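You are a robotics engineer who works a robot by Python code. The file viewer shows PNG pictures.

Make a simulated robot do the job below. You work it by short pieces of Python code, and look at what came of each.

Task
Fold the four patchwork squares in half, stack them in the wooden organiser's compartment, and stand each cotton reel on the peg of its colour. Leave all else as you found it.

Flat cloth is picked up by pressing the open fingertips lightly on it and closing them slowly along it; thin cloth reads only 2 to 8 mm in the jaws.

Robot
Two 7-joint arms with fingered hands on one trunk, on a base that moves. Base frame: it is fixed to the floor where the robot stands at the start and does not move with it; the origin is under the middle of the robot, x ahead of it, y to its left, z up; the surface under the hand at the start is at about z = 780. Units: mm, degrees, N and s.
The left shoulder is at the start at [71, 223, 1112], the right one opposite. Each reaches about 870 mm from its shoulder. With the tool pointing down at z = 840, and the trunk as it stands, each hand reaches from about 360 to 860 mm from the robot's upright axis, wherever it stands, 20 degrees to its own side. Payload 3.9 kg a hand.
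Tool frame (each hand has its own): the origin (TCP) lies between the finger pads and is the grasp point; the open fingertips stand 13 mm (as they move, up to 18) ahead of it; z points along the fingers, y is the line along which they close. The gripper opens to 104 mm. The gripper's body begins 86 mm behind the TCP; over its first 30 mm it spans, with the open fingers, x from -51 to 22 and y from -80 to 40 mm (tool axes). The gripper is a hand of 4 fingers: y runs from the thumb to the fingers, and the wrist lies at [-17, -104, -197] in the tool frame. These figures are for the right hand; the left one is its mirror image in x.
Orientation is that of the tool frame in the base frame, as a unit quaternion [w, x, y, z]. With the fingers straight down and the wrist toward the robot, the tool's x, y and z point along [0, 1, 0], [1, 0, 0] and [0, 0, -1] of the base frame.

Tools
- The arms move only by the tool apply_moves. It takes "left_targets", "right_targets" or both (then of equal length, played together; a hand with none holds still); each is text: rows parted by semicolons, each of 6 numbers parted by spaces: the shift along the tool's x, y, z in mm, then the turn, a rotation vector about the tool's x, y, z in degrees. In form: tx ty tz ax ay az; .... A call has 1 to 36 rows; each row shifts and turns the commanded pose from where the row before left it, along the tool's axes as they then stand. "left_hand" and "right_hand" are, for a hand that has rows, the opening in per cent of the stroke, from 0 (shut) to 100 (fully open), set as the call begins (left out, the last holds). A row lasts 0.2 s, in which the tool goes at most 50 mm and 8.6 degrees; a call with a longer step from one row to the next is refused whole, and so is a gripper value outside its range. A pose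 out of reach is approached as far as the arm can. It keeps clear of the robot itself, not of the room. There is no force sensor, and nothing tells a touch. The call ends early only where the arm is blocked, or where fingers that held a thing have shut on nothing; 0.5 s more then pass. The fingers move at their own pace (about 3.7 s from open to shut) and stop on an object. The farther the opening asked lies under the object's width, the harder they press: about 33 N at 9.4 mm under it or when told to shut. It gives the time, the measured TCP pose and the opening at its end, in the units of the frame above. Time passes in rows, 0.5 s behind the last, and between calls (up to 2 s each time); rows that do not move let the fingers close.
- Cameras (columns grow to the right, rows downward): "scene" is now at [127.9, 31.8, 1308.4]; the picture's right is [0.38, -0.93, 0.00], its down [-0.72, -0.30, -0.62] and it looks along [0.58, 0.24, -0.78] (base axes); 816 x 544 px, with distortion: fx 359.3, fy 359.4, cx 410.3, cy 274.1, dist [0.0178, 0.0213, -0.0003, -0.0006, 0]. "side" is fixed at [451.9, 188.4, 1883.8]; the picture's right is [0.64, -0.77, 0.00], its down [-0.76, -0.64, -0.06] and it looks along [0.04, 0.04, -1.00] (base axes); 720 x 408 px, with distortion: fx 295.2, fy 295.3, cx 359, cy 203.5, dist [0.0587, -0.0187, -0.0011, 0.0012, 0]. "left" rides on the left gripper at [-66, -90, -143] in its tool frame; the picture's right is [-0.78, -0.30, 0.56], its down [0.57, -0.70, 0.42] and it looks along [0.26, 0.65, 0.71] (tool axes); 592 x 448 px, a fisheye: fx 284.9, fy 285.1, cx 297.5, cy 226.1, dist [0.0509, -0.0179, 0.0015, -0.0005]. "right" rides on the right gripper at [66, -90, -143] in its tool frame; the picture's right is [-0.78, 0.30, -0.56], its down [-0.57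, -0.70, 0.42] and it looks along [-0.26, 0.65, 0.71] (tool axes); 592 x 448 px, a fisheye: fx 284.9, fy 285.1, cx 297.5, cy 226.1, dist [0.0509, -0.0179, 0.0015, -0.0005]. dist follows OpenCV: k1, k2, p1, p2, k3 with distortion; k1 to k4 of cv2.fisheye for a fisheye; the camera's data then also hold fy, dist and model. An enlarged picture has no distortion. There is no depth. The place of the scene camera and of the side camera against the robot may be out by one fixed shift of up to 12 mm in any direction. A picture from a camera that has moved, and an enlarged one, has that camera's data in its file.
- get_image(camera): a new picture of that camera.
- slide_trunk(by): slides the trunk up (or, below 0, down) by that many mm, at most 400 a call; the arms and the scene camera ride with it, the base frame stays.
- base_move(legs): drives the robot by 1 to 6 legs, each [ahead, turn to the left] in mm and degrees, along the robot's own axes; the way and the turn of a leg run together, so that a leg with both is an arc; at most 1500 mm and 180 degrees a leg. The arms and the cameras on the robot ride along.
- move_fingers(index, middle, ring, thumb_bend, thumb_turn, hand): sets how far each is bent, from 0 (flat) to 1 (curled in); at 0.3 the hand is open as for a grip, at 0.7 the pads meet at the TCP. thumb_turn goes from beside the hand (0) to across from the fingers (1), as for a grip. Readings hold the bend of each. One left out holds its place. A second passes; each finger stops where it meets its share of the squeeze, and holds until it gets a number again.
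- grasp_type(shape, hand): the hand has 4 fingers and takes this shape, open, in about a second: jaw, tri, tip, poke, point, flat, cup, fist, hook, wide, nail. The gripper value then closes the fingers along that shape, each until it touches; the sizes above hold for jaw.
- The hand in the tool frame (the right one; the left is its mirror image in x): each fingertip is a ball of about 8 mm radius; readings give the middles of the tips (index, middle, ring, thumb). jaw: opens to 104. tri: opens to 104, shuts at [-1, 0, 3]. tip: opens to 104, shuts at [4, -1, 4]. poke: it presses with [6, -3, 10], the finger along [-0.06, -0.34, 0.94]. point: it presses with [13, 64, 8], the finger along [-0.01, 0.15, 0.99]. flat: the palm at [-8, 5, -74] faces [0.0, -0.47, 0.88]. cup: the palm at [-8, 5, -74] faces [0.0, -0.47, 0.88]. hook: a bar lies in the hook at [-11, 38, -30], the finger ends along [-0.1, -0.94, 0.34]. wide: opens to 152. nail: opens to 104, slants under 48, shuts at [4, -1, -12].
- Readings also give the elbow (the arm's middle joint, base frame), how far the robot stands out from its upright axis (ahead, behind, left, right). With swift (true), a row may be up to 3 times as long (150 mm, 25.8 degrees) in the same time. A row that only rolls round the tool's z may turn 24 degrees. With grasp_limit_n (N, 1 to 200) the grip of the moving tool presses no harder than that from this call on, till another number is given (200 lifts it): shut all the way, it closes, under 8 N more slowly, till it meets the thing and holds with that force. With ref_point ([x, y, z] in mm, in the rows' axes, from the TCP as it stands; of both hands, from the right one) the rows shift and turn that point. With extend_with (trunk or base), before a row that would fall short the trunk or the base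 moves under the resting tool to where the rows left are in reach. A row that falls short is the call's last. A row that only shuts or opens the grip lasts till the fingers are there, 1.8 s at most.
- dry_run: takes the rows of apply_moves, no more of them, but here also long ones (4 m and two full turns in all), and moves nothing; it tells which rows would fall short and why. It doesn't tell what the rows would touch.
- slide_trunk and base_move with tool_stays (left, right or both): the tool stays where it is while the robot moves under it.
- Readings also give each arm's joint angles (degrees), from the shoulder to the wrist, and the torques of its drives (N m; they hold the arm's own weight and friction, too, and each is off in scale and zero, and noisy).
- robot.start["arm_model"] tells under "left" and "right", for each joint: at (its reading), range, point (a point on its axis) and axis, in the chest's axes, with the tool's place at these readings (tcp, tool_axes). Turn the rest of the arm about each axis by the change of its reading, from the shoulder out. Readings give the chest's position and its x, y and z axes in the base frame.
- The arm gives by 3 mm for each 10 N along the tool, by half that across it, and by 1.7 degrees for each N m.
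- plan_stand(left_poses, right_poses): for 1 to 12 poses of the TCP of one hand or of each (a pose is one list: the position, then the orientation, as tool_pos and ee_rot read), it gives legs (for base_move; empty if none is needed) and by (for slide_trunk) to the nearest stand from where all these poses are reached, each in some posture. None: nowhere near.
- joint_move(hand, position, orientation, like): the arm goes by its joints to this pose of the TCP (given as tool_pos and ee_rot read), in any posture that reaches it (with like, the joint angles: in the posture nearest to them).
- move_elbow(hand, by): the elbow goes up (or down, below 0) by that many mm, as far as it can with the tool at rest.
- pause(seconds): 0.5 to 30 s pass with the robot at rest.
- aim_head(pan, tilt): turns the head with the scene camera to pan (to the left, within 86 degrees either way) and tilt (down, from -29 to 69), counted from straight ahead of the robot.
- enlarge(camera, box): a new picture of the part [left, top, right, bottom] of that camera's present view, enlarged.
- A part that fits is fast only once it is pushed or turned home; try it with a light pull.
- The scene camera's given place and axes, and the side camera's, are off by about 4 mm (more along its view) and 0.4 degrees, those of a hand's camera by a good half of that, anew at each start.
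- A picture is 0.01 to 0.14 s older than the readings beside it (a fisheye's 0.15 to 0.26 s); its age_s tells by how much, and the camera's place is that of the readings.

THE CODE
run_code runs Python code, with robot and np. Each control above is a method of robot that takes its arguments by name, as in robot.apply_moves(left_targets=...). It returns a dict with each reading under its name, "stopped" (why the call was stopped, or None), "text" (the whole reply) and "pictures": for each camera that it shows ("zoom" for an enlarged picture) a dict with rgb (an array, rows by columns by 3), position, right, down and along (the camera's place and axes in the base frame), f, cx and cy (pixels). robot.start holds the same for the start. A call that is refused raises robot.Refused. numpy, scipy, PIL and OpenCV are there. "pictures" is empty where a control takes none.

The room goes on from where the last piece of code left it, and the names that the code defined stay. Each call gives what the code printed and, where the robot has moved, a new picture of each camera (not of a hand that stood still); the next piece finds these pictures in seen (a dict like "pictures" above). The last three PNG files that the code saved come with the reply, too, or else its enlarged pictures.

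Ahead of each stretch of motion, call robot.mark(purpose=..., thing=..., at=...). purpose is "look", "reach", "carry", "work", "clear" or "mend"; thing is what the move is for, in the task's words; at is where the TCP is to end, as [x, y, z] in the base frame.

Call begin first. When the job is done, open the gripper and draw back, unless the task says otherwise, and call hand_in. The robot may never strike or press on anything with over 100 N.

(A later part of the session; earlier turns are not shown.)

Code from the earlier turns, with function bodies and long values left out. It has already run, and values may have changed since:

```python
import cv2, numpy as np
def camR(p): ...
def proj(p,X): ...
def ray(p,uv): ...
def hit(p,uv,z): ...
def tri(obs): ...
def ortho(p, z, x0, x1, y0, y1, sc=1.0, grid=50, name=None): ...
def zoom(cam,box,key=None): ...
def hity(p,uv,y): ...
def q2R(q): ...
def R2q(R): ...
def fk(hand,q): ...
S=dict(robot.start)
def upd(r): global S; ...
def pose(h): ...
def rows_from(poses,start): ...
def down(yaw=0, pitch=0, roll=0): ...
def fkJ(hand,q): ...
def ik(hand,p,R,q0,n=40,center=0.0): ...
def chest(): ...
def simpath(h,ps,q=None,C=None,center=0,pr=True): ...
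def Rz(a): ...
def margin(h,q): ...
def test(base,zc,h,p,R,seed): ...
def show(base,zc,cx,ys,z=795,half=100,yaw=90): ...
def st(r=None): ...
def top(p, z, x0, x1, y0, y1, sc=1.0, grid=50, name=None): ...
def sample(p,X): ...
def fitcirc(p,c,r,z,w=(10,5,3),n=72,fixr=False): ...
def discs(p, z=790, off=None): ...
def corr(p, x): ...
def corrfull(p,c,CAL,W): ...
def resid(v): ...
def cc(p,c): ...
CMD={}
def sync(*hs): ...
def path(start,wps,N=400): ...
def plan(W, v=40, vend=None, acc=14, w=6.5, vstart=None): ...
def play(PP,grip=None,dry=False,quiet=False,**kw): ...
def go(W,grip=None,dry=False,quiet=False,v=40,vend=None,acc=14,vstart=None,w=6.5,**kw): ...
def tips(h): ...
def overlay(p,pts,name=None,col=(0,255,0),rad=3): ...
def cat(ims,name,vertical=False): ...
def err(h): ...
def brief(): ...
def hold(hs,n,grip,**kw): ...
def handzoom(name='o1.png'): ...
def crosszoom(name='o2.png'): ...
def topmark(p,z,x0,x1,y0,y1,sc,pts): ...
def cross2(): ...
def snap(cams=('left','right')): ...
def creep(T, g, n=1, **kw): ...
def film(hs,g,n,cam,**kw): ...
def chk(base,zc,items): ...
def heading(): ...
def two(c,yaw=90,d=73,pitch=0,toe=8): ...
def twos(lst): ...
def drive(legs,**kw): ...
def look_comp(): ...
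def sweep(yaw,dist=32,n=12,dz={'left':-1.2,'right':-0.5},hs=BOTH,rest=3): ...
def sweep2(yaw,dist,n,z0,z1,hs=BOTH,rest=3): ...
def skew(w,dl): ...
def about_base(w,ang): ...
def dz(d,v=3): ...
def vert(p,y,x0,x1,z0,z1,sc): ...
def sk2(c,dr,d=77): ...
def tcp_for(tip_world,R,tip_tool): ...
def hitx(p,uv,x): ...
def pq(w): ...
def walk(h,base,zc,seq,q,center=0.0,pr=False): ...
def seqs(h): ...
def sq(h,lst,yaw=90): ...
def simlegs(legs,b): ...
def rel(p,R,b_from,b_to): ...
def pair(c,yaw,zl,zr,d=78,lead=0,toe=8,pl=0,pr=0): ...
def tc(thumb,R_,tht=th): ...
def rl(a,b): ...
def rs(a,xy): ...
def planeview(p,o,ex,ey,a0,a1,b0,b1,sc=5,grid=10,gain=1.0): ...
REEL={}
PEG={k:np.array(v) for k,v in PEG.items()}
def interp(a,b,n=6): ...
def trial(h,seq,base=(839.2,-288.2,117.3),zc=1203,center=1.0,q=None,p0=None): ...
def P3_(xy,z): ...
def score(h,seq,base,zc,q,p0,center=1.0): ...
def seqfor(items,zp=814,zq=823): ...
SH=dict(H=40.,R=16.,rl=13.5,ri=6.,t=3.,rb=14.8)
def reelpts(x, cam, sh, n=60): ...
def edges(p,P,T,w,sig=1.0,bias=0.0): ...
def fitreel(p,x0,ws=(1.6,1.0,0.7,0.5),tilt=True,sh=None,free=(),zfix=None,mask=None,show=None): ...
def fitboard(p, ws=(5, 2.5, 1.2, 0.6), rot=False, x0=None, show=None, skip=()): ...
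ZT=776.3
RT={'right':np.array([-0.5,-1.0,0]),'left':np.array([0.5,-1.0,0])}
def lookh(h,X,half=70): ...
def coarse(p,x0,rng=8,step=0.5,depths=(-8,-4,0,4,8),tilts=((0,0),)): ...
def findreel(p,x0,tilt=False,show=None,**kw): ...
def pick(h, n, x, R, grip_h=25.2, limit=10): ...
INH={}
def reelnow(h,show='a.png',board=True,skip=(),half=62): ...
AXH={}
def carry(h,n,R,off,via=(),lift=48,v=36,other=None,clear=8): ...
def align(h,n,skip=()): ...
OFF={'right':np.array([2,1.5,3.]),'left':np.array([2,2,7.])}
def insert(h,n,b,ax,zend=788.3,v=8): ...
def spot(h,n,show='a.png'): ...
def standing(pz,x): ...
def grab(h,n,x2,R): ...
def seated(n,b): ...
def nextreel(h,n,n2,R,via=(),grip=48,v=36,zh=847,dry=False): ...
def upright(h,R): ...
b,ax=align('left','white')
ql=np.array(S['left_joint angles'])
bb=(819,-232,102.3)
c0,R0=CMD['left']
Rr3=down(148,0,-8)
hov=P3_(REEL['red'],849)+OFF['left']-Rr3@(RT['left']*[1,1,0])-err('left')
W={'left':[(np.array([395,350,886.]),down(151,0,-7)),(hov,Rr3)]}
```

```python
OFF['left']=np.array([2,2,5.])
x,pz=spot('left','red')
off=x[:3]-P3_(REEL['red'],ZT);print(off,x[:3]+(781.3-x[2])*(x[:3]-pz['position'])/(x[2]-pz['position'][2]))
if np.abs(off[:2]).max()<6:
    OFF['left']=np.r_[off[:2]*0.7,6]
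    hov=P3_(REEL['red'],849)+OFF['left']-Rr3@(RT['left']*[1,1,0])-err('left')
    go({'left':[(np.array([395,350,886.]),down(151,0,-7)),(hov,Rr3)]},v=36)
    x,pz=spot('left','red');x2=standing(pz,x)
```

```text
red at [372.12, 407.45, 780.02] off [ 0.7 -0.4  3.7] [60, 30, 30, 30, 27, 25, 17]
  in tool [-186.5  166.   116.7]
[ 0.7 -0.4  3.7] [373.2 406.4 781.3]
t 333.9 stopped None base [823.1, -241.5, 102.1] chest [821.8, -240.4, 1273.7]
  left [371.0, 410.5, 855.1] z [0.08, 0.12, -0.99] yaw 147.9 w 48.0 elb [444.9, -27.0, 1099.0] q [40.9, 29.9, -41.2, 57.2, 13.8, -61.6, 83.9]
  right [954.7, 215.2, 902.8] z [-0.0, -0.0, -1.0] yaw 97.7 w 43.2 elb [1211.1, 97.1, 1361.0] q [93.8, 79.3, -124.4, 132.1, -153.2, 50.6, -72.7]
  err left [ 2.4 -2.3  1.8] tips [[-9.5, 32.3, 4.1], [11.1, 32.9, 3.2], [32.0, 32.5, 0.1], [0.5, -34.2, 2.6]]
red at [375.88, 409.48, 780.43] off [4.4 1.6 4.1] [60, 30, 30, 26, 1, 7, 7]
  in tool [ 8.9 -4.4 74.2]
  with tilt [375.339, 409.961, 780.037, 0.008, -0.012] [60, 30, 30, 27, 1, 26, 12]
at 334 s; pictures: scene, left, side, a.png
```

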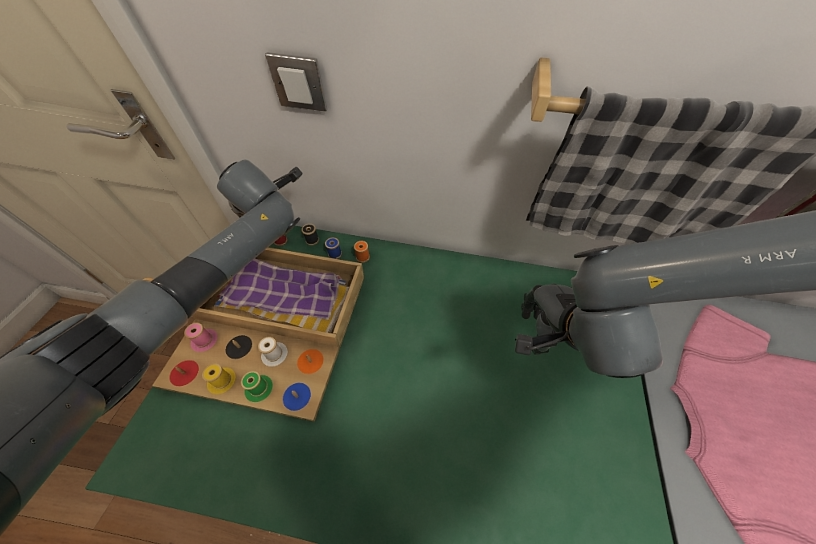

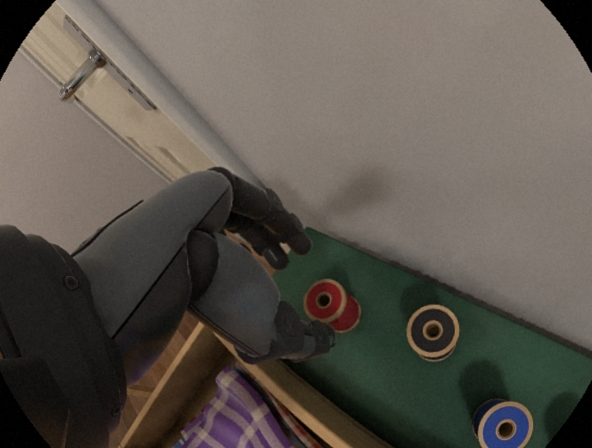

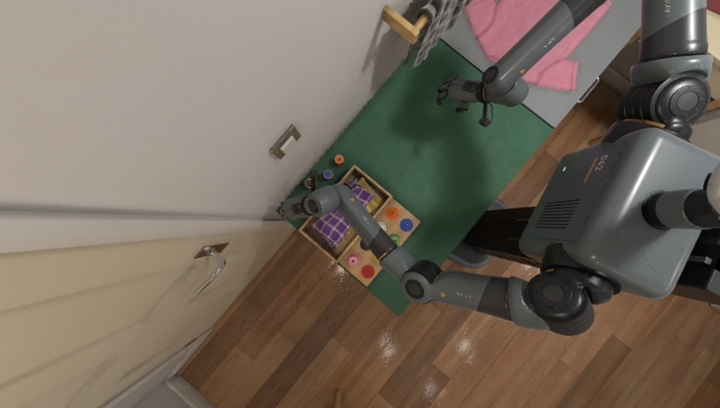

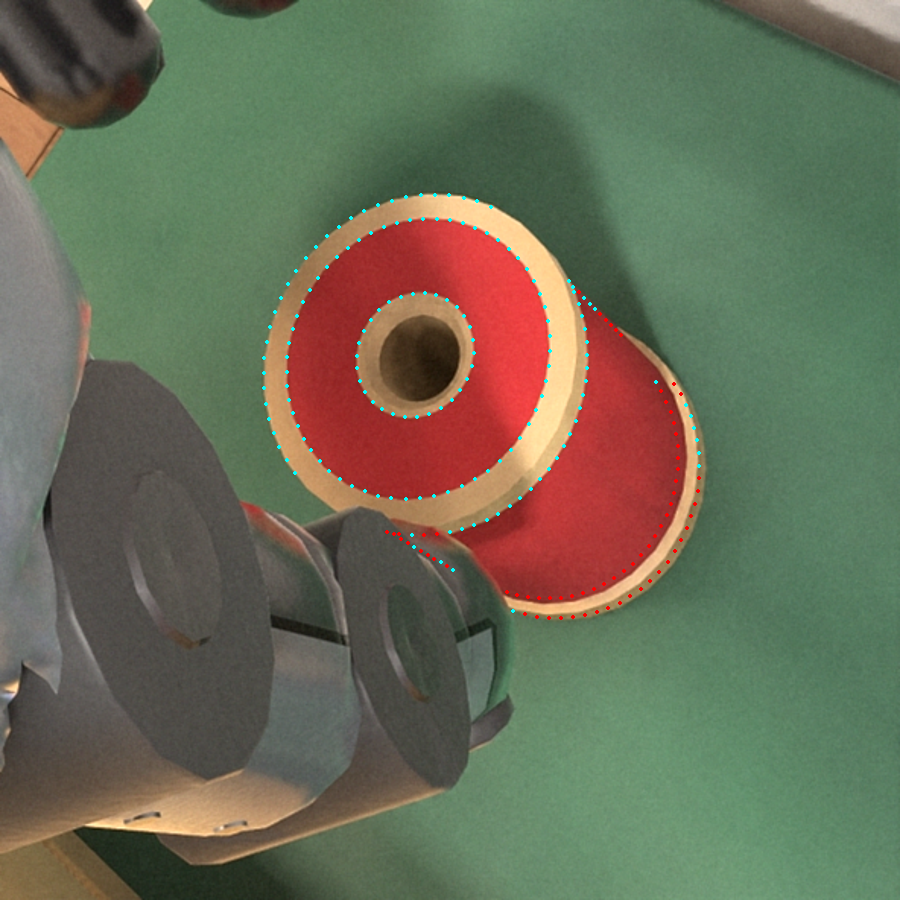

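```python
grab('left','red',x2,Rr3)
W=carry('left','red',down(150,0,-8),np.array([3.5,1.5,4.]),via=[(np.array([362,340,884.]),Rr3),(np.array([336,92,882.]),down(150,0,-8))],lift=80)
go(W,dry=True,v=38,vend=4)
go(W,v=38,vend=4)
b,ax=align('left','red')
```

```text
picked red w 21.8 err [ 2.2 -3.4  1.8] tips [[-9.8, 20.5, 3.9], [10.7, 18.3, 3.8], [30.8, 13.1, 0.1], [1.4, -20.4, 3.0]]
  reel bottom in tool [ 3.8 -1.8 28.7]
reel [373.3 411.1 780.6] tilt deg [ 0.4 -0. ] [53, 26, 21, 25, 5, 21, 13] in tool [ 3.7  0.8 28.1]
rows 14 every row is in reach
left fingertips at the last pose, as now bent (base frame): [[327.0, 76.0, 853.0], [319.0, 58.0, 851.0], [313.0, 38.0, 852.0], [357.0, 47.0, 853.0]]
t 340.1 stopped None base [823.1, -241.5, 102.1] chest [821.8, -240.7, 1273.5]
  left [338.7, 57.8, 855.7] z [0.07, 0.12, -0.99] yaw 150.0 w 22.1 elb [376.1, -366.9, 1138.9] q [-31.3, 59.3, -14.0, 125.0, 1.2, -61.1, 96.0]
  right [954.8, 215.1, 903.0] z [-0.0, -0.0, -1.0] yaw 97.7 w 43.2 elb [1210.9, 97.2, 1359.9] q [93.8, 79.4, -124.4, 132.1, -153.1, 50.6, -72.7]
  err left [ 1.4 -2.7  1.1] tips [[-9.8, 20.5, 3.9], [10.7, 18.3, 3.8], [30.8, 13.1, 0.1], [0.6, -20.7, 3.3]]
reel [338.   58.8 827.5] tilt deg [ 0.5 -0.8] [51, 26, 22, 25, 1, 15, 11] in tool [ 3.5  1.1 28. ]
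board [-2.8, -2.83, -3.52, -0.24, 0.45, -0.12] {'pink': 74, 'black': 90, 'red': 59, 'yellow': 77, 'green': 34}
reel bottom - peg tip [-1.73, -0.8, 8.72] tilt [ 0.9 -0.6] off [4.2 3.4 2.7]
at 340 s; pictures: scene, left, side, c.png, a.png, b.png
```

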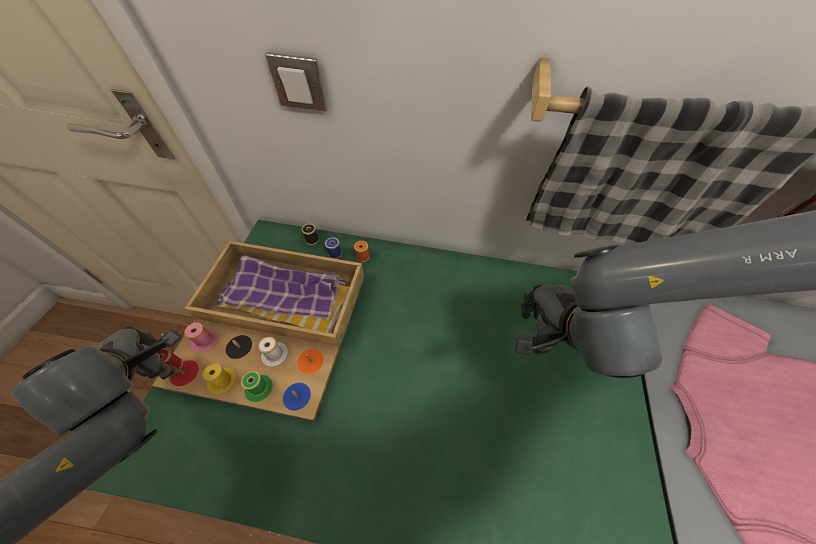

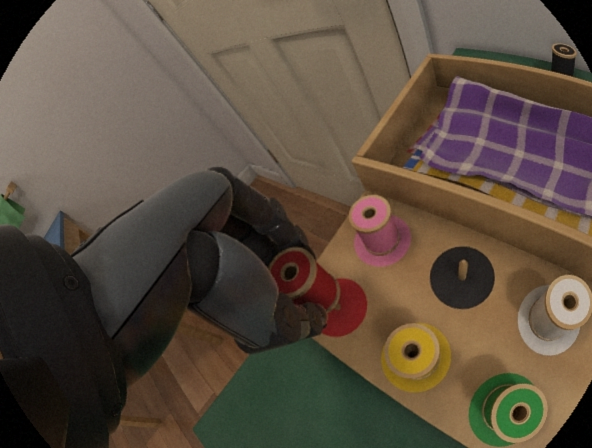

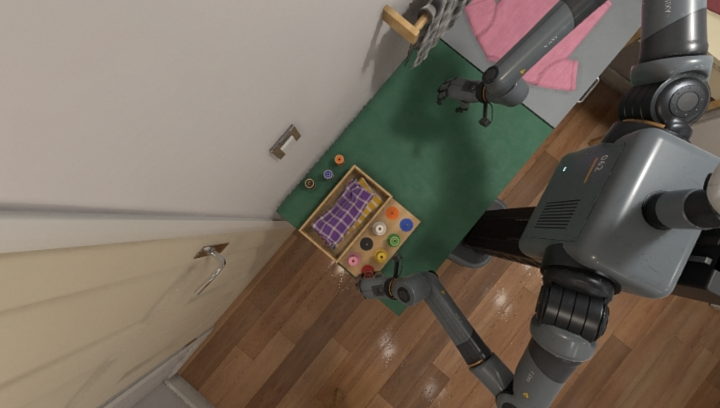

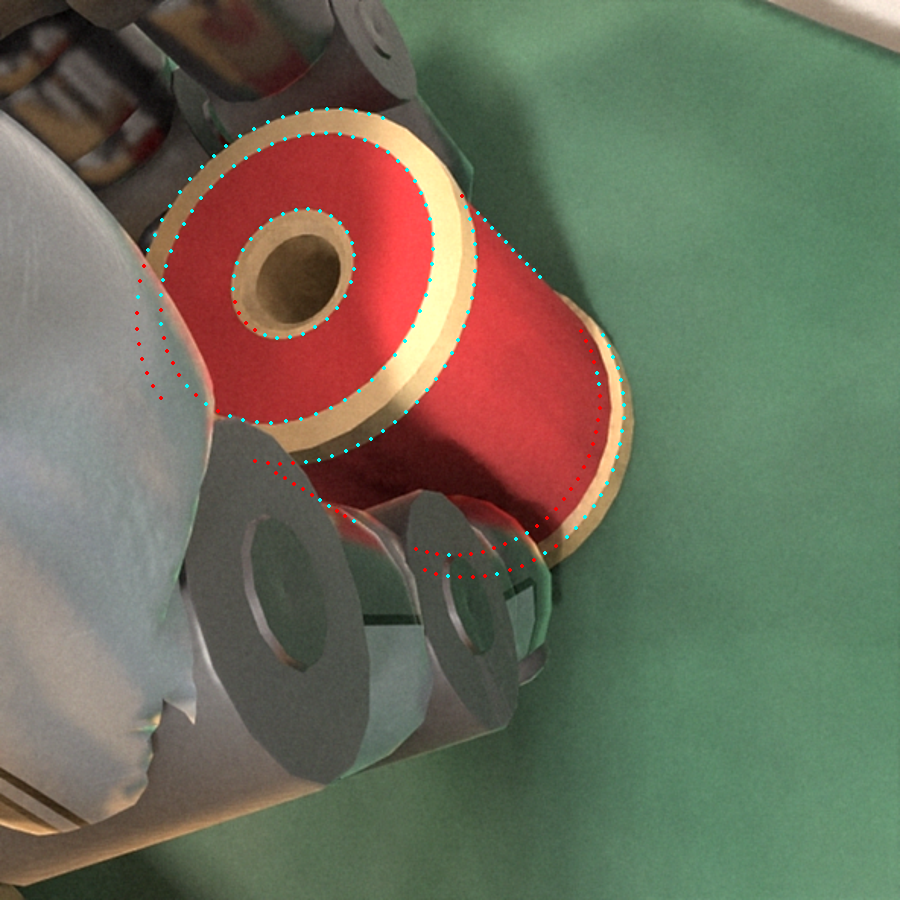

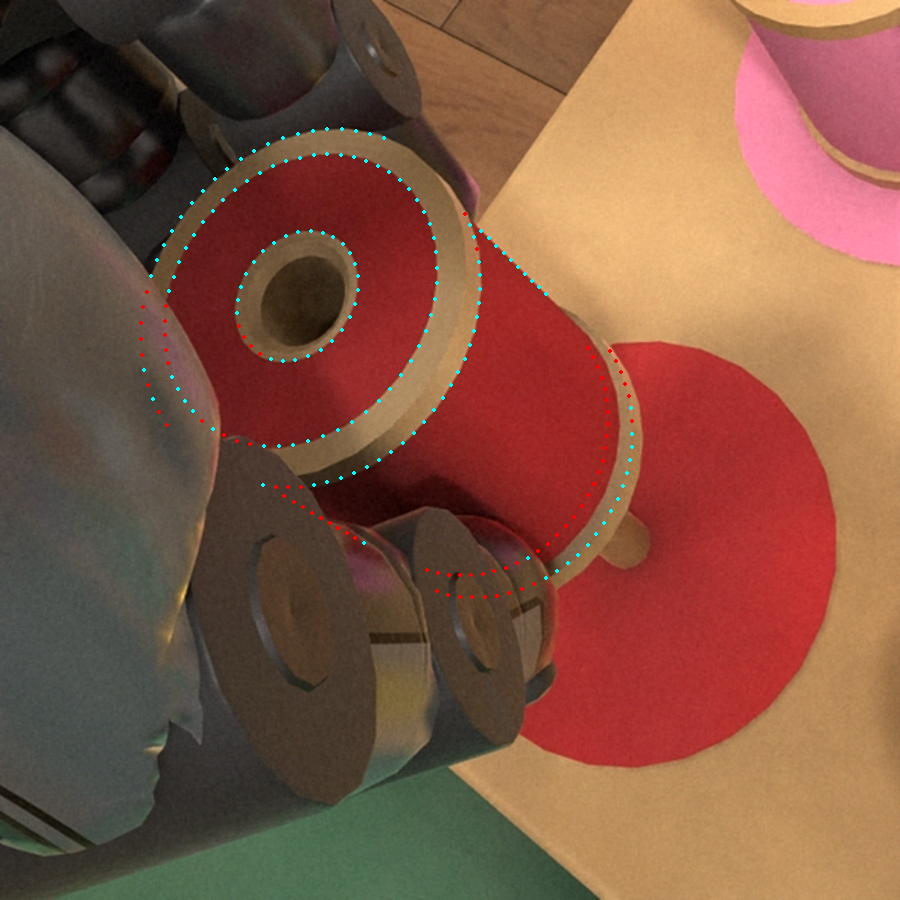

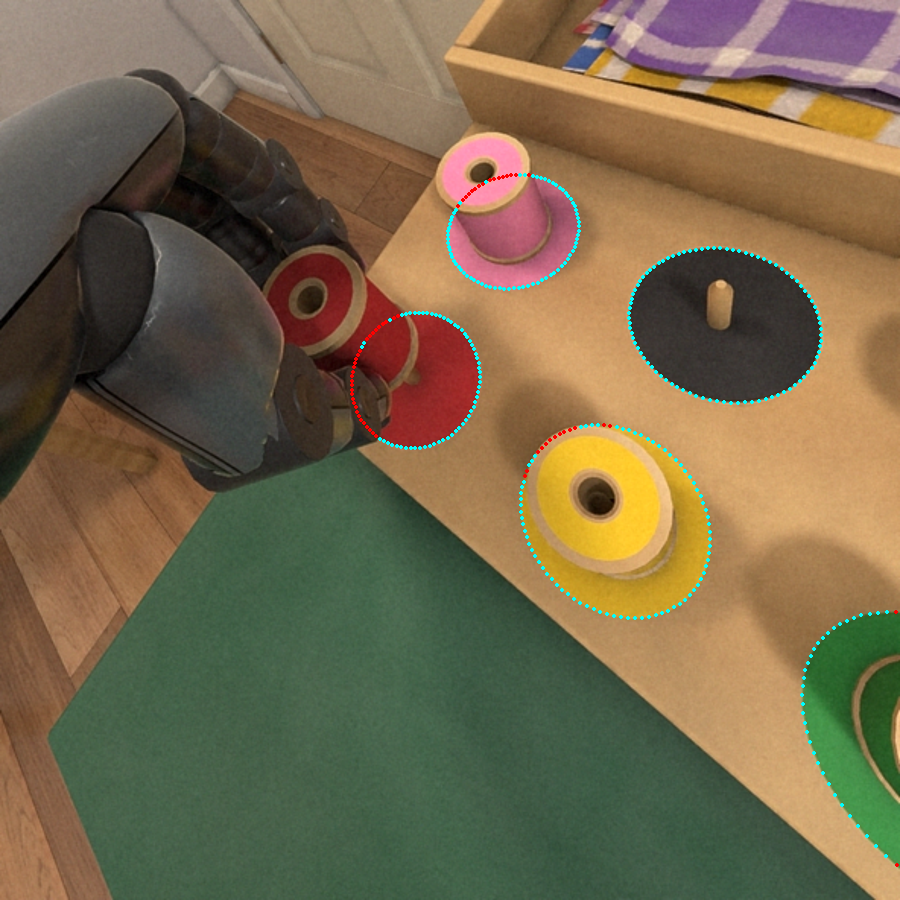

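```python
def findreel(p,x0,tilt=False,show=None,**kw):
    x=coarse(p,np.array(x0,float),**kw)
    x,sh,info=fitreel(p,x,ws=(1.0,0.8,0.6,0.5),tilt=tilt,show=None if tilt else show)
    if not tilt: return x,sh,info
    best=(sum(info),x)
    for d in [(.035,0),(-.035,0),(0,.035),(0,-.035),(.025,.025),(-.025,.025),(.025,-.025),(-.025,-.025)]:
        y=x.copy();y[3:]+=d;y[:2]-=np.array(d)*SH['H']
        y,_,inf=fitreel(p,y,ws=(0.7,0.5,0.5),tilt=True)
        if sum(inf)>best[0]: best=(sum(inf),y)
    return fitreel(p,best[1],ws=(0.5,),tilt=True,show=show)
b,ax=align('left','red')
```

```text
reel [340.7  58.2 829.5] tilt deg [-1.3 -0.4] [49, 30, 20, 25, 14, 23, 11] in tool [ 2.3 -1.5 26.1]
board [-2.85, -2.9, -3.54, -0.23, 0.44, -0.13] {'pink': 72, 'black': 90, 'red': 58, 'yellow': 76, 'green': 34}
reel bottom - peg tip [1.0, -1.33, 10.69] tilt [-0.9 -0.1] off [4.2 3.4 2.8]
at 340 s; pictures: a.png, b.png
```

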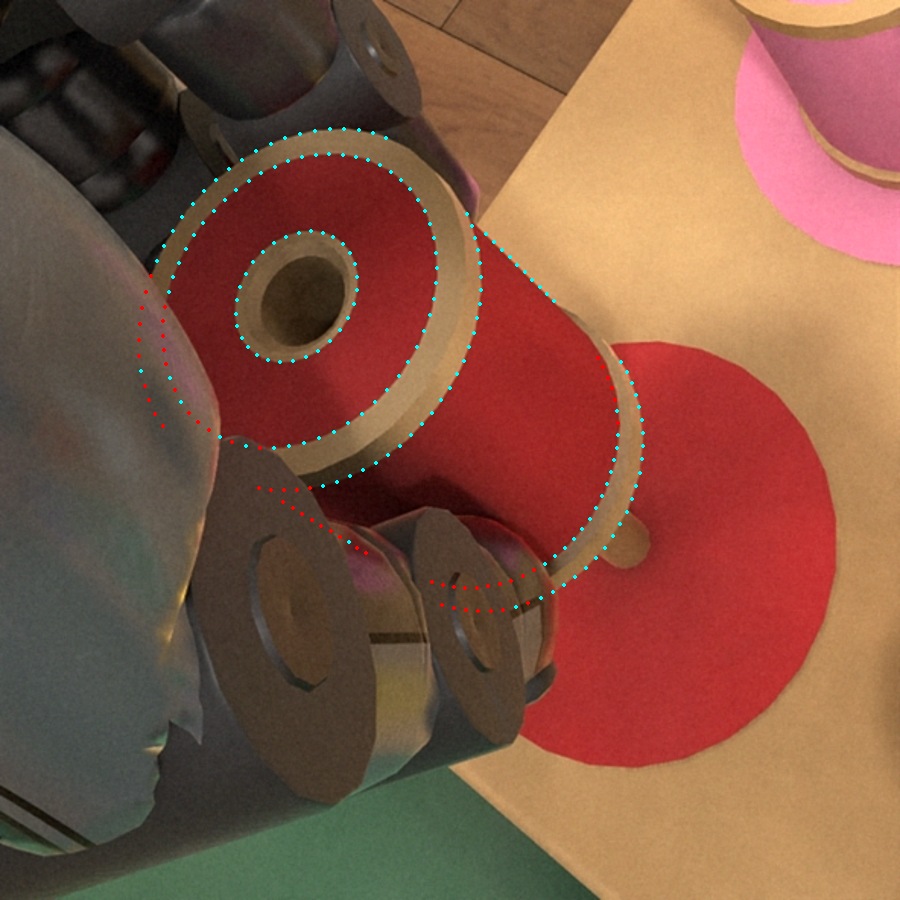

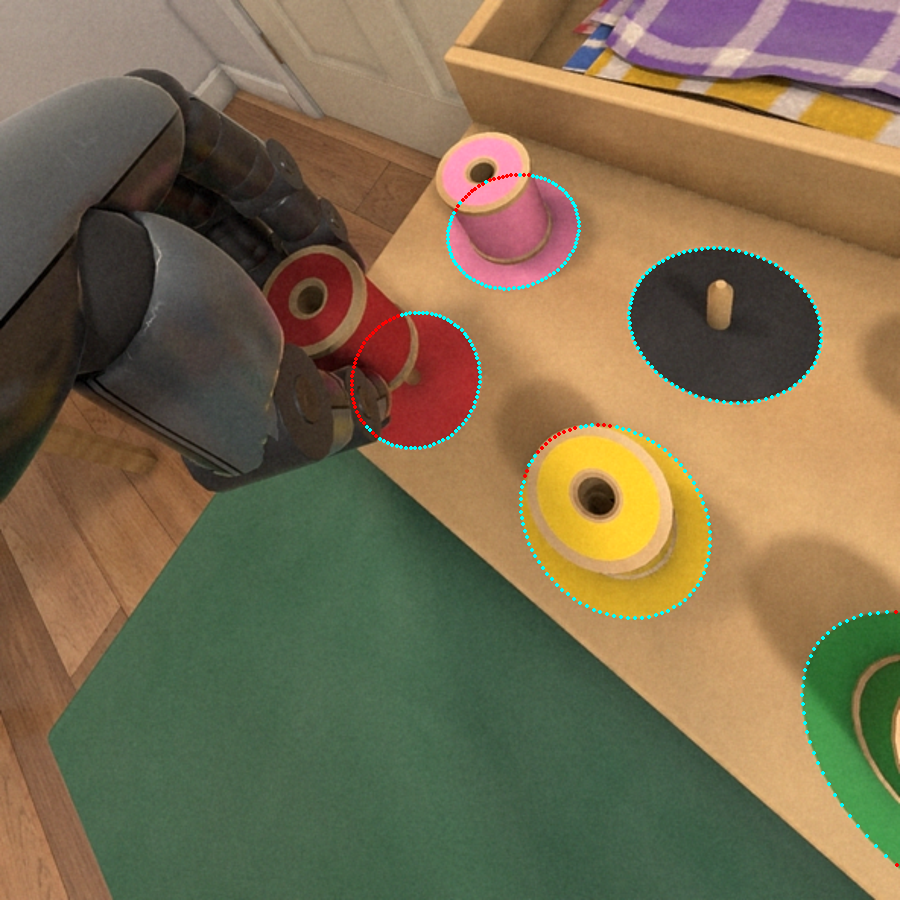

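```python
b=b+np.array([-0.6,0.1,-1.0])
insert('left','red',b,ax)
b,ax=align('left','red');print(seated('red',b))
Rb=down(165,0,-12)
c0,R0=CMD['left']
via=[(np.array([345,110,880.]),down(152,0,-9)),(np.array([430,360,884.]),down(163,0,-12))]
go({'left':[(c0+[0,0,42],R0)]+via+[(P3_(REEL['black'],854),Rb),(P3_(REEL['black'],812),Rb),(P3_(REEL['black'],880),Rb),(P3_(PEG['black'],880),Rb),(P3_(PEG['black'],820),Rb)]},dry=True)
```

```text
err before [ 1.4 -2.7  1.1] after [ 1.3 -2.9  1.6] w 22.1 [[-9.8, 20.5, 3.9], [10.7, 18.3, 3.8], [30.8, 13.1, 0.1], [0.7, -20.4, 2.9]]
reel [340.4  59.3 792.5] tilt deg [-0.5 -0.2] [49, 30, 20, 26, 17, 25, 11] in tool [ 2.2 -1.7 26.2]
board [-2.27, -2.92, -0.85, -0.28, 0.42, -0.21] {'pink': 76, 'black': 73, 'red': 54, 'yellow': 72}
reel bottom - peg tip [1.4, -0.25, -23.65] tilt [-0.1  0.1] off [3.5 3.4 0.1]
False
rows 25 every row is in reach
left fingertips at the last pose, as now bent (base frame): [[396.0, 136.0, 820.0], [392.0, 117.0, 816.0], [392.0, 96.0, 815.0], [432.0, 116.0, 819.0]]
at 341 s; pictures: scene, left, side, a.png, b.png
```

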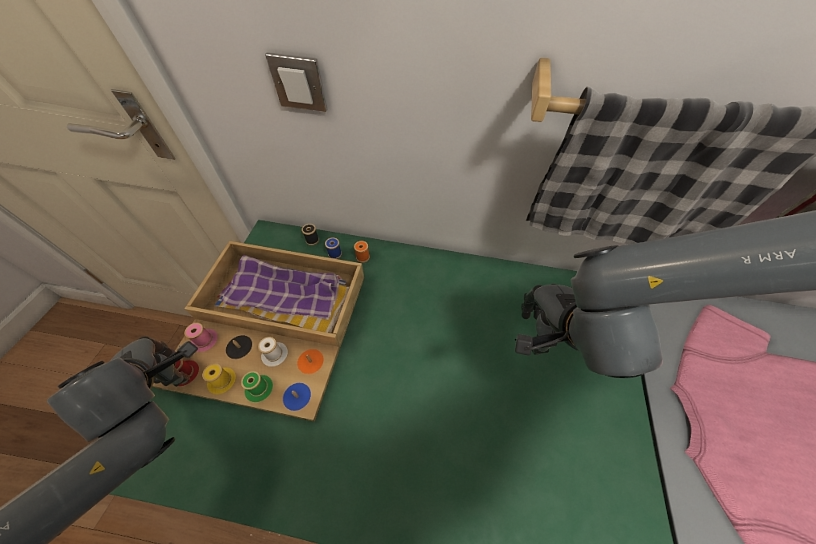

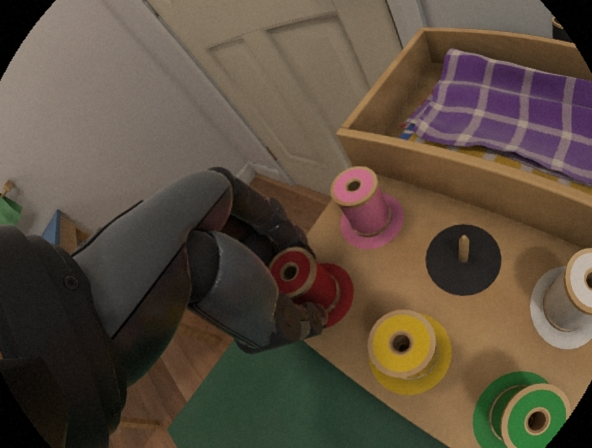

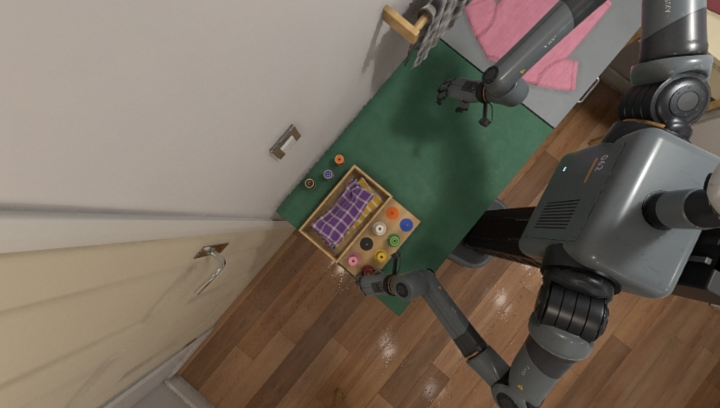

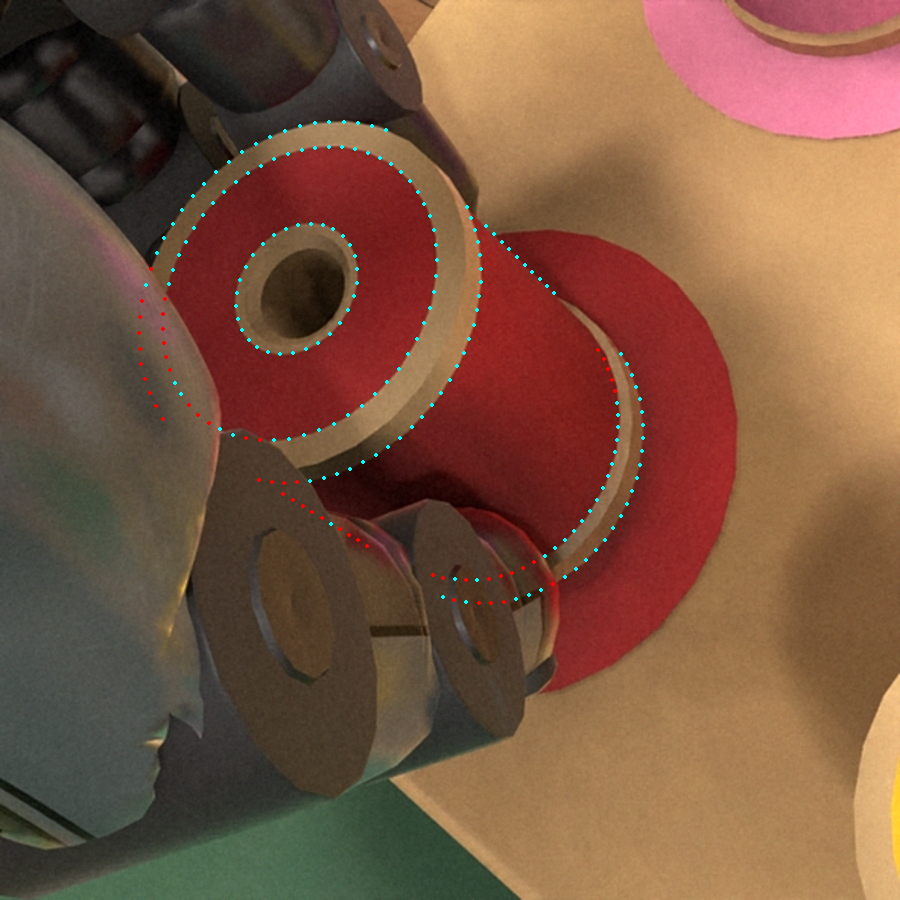

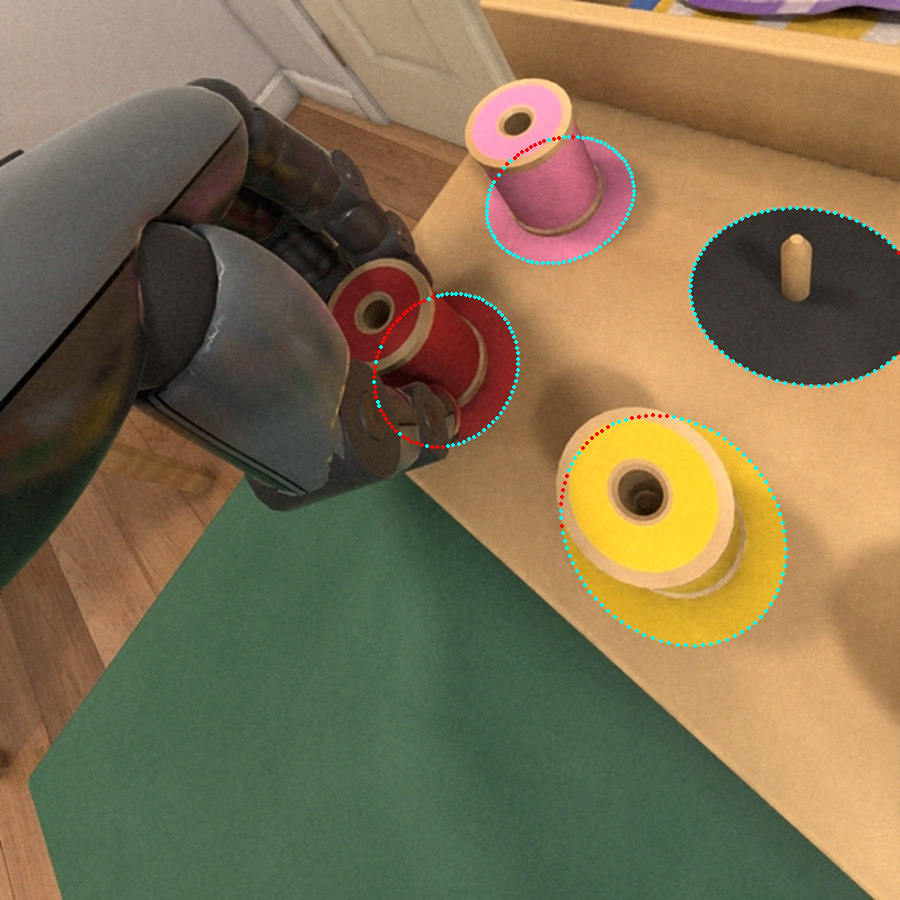

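```python
go({'left':[(c0+[-0.3,0,-3.2],R0)]},v=4,vend=3,quiet=True)
OFF['left']=np.array([4,1,5.])
nextreel('left','red','black',Rb,via=via,v=40,zh=850)
x,pz=spot('left','black');x2=standing(pz,x)
ps=cc(zoom('side',[285,145,355,215]),'side')
top(ps,860,360,600,340,490,4,grid=10,name='b.png');
```

```text
t 346.6 stopped None base [823.1, -241.5, 102.1] chest [822.0, -240.3, 1273.6]
  left [448.9, 428.7, 855.5] z [0.05, 0.2, -0.98] yaw 164.9 w 48.6 elb [502.0, 2.9, 1095.0] q [45.3, 18.0, -42.6, 50.6, 4.8, -72.6, 106.1]
  right [954.8, 215.3, 902.8] z [-0.0, -0.0, -1.0] yaw 97.7 w 43.2 elb [1211.1, 96.8, 1360.9] q [93.8, 79.3, -124.4, 132.1, -153.1, 50.6, -72.7]
  err left [ 1.8 -2.7  1.6] tips [[-9.6, 31.6, 3.9], [11.3, 33.1, 4.2], [32.3, 33.1, -0.2], [1.4, -33.5, 2.7]]
black at [450.9, 428.41, 781.05] off [4.1 2.7 4.7] [60, 30, 30, 23, 3, 7, 4]
  in tool [15.3 -2.1 72.9]
  with tilt [452.026, 428.769, 781.829, -0.018, -0.008] [60, 30, 30, 22, 16, 19, 13]
at 347 s; pictures: scene, left, side, a.png, b.png
```

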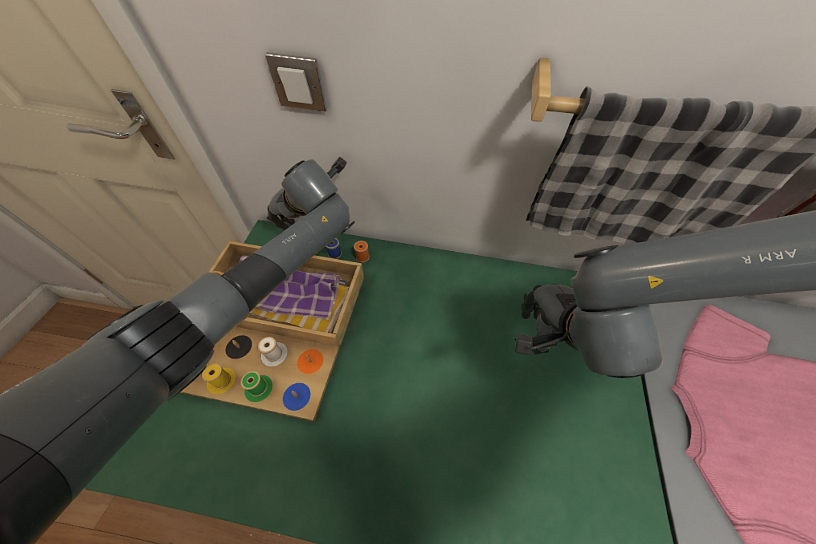

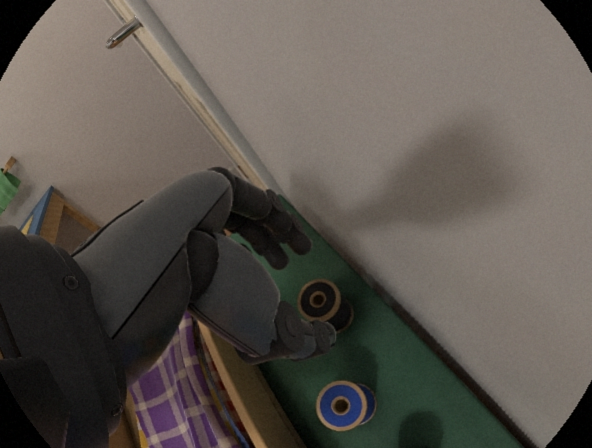

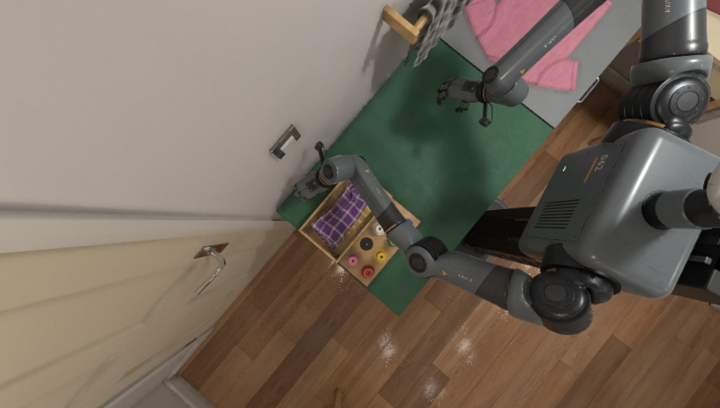

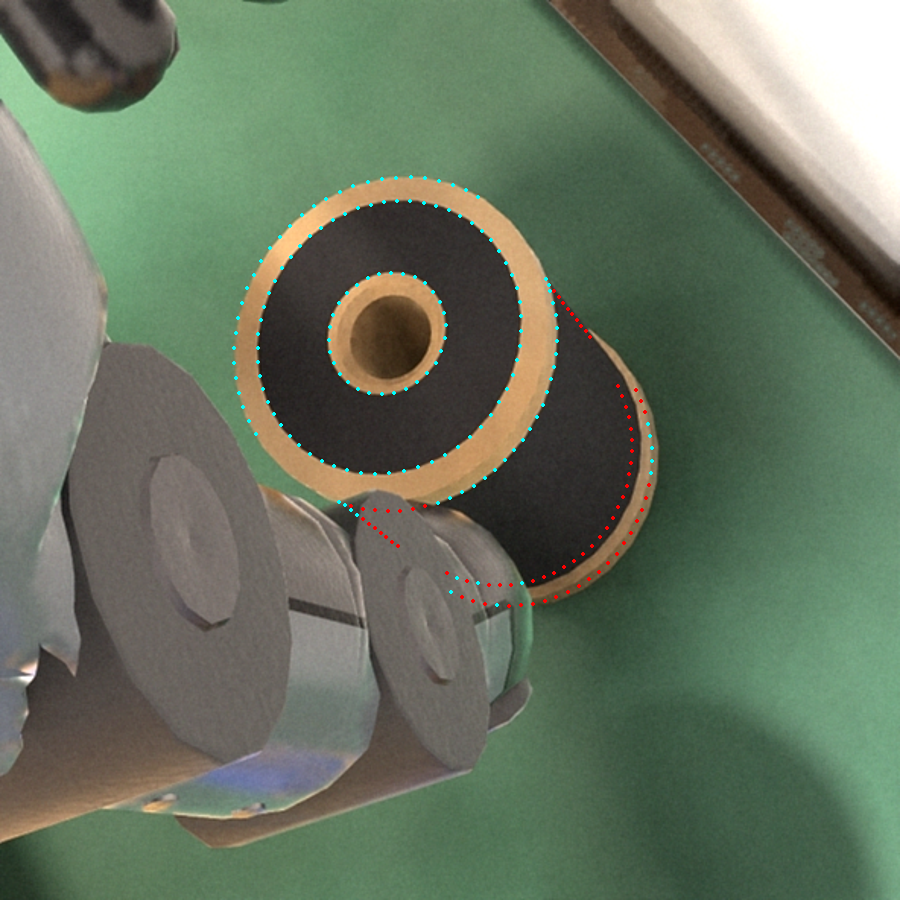

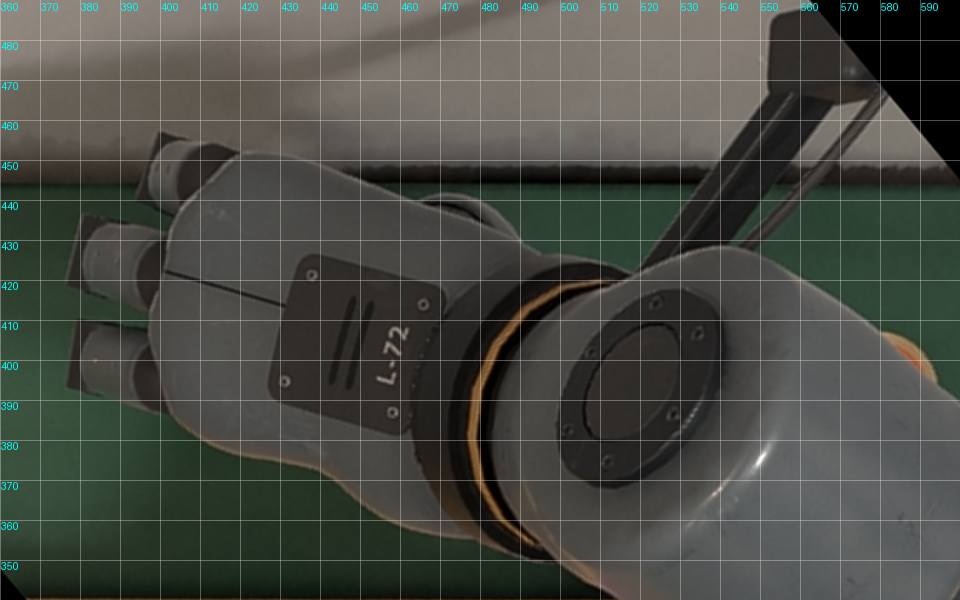

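```python
def grab(h,n,x2,R,grip_h=25.2):
    a=np.array([x2[3],x2[4],1]);a/=np.linalg.norm(a)
    xx=np.r_[x2[:2]+25*x2[3:5],x2[2]]
    pick(h,n,xx,R,grip_h=grip_h);p_,R_=pose(h);INH[h]=R_.T@(x2[:3]-p_);AXH[h]=R_.T@a
    OFF[h]=x2[:3]-P3_(REEL[n],ZT)
    return reelnow(h,show='c.png')
RT['left']=np.array([0.5,-2.0,0])
grab('left','black',x2,Rb,grip_h=28)
W=carry('left','black',Rb,np.array([3.5,2.5,4.]),via=[(np.array([440,350,886.]),Rb),(np.array([413,150,884.]),Rb)],lift=80)
go(W,v=38,vend=4)
b,ax=align('left','black')
```

```text
picked black w 22.1 err [ 1.9 -2.9  2.2] tips [[-8.1, 17.2, 5.0], [11.2, 18.9, 4.2], [29.7, 10.7, 0.0], [1.3, -24.4, 2.6]]
  reel bottom in tool [ 6.4 -1.9 31.6]
reel [453.5 426.5 782.5] tilt deg [-2.6  0. ] [49, 30, 21, 24, 15, 21, 11] in tool [ 7.7 -4.3 30.7]
t 353.4 stopped None base [823.1, -241.5, 102.1] chest [821.6, -240.7, 1272.8]
  left [409.7, 129.8, 859.2] z [0.06, 0.2, -0.98] yaw 165.0 w 22.1 elb [396.0, -285.0, 1065.0] q [-10.2, 47.2, -30.1, 121.3, -5.7, -83.8, 110.3]
  right [954.8, 215.1, 902.9] z [-0.0, -0.0, -1.0] yaw 97.7 w 43.2 elb [1210.9, 96.7, 1360.0] q [93.9, 79.4, -124.4, 132.2, -153.0, 50.5, -72.8]
  err left [ 1.8 -2.2  1.8] tips [[-7.8, 18.1, 4.1], [10.8, 18.0, 2.8], [29.7, 10.7, 0.0], [1.4, -22.9, 3.2]]
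reel [413.5 128.1 827.8] tilt deg [-2.3 -0.3] [46, 30, 20, 24, 12, 21, 10] in tool [ 7.3 -4.1 30.5]
board [-2.19, -2.32, -4.96, -0.57, 0.62, -0.09] {'pink': 30, 'black': 59, 'white': 75, 'orange': 29, 'red': 14, 'yellow': 57, 'green': 68}
reel bottom - peg tip [-0.83, -0.32, 8.0] tilt [-1.7  0.2] off [4.2 4.  3.8]
at 353 s; pictures: scene, left, side, c.png, a.png, b.png
```

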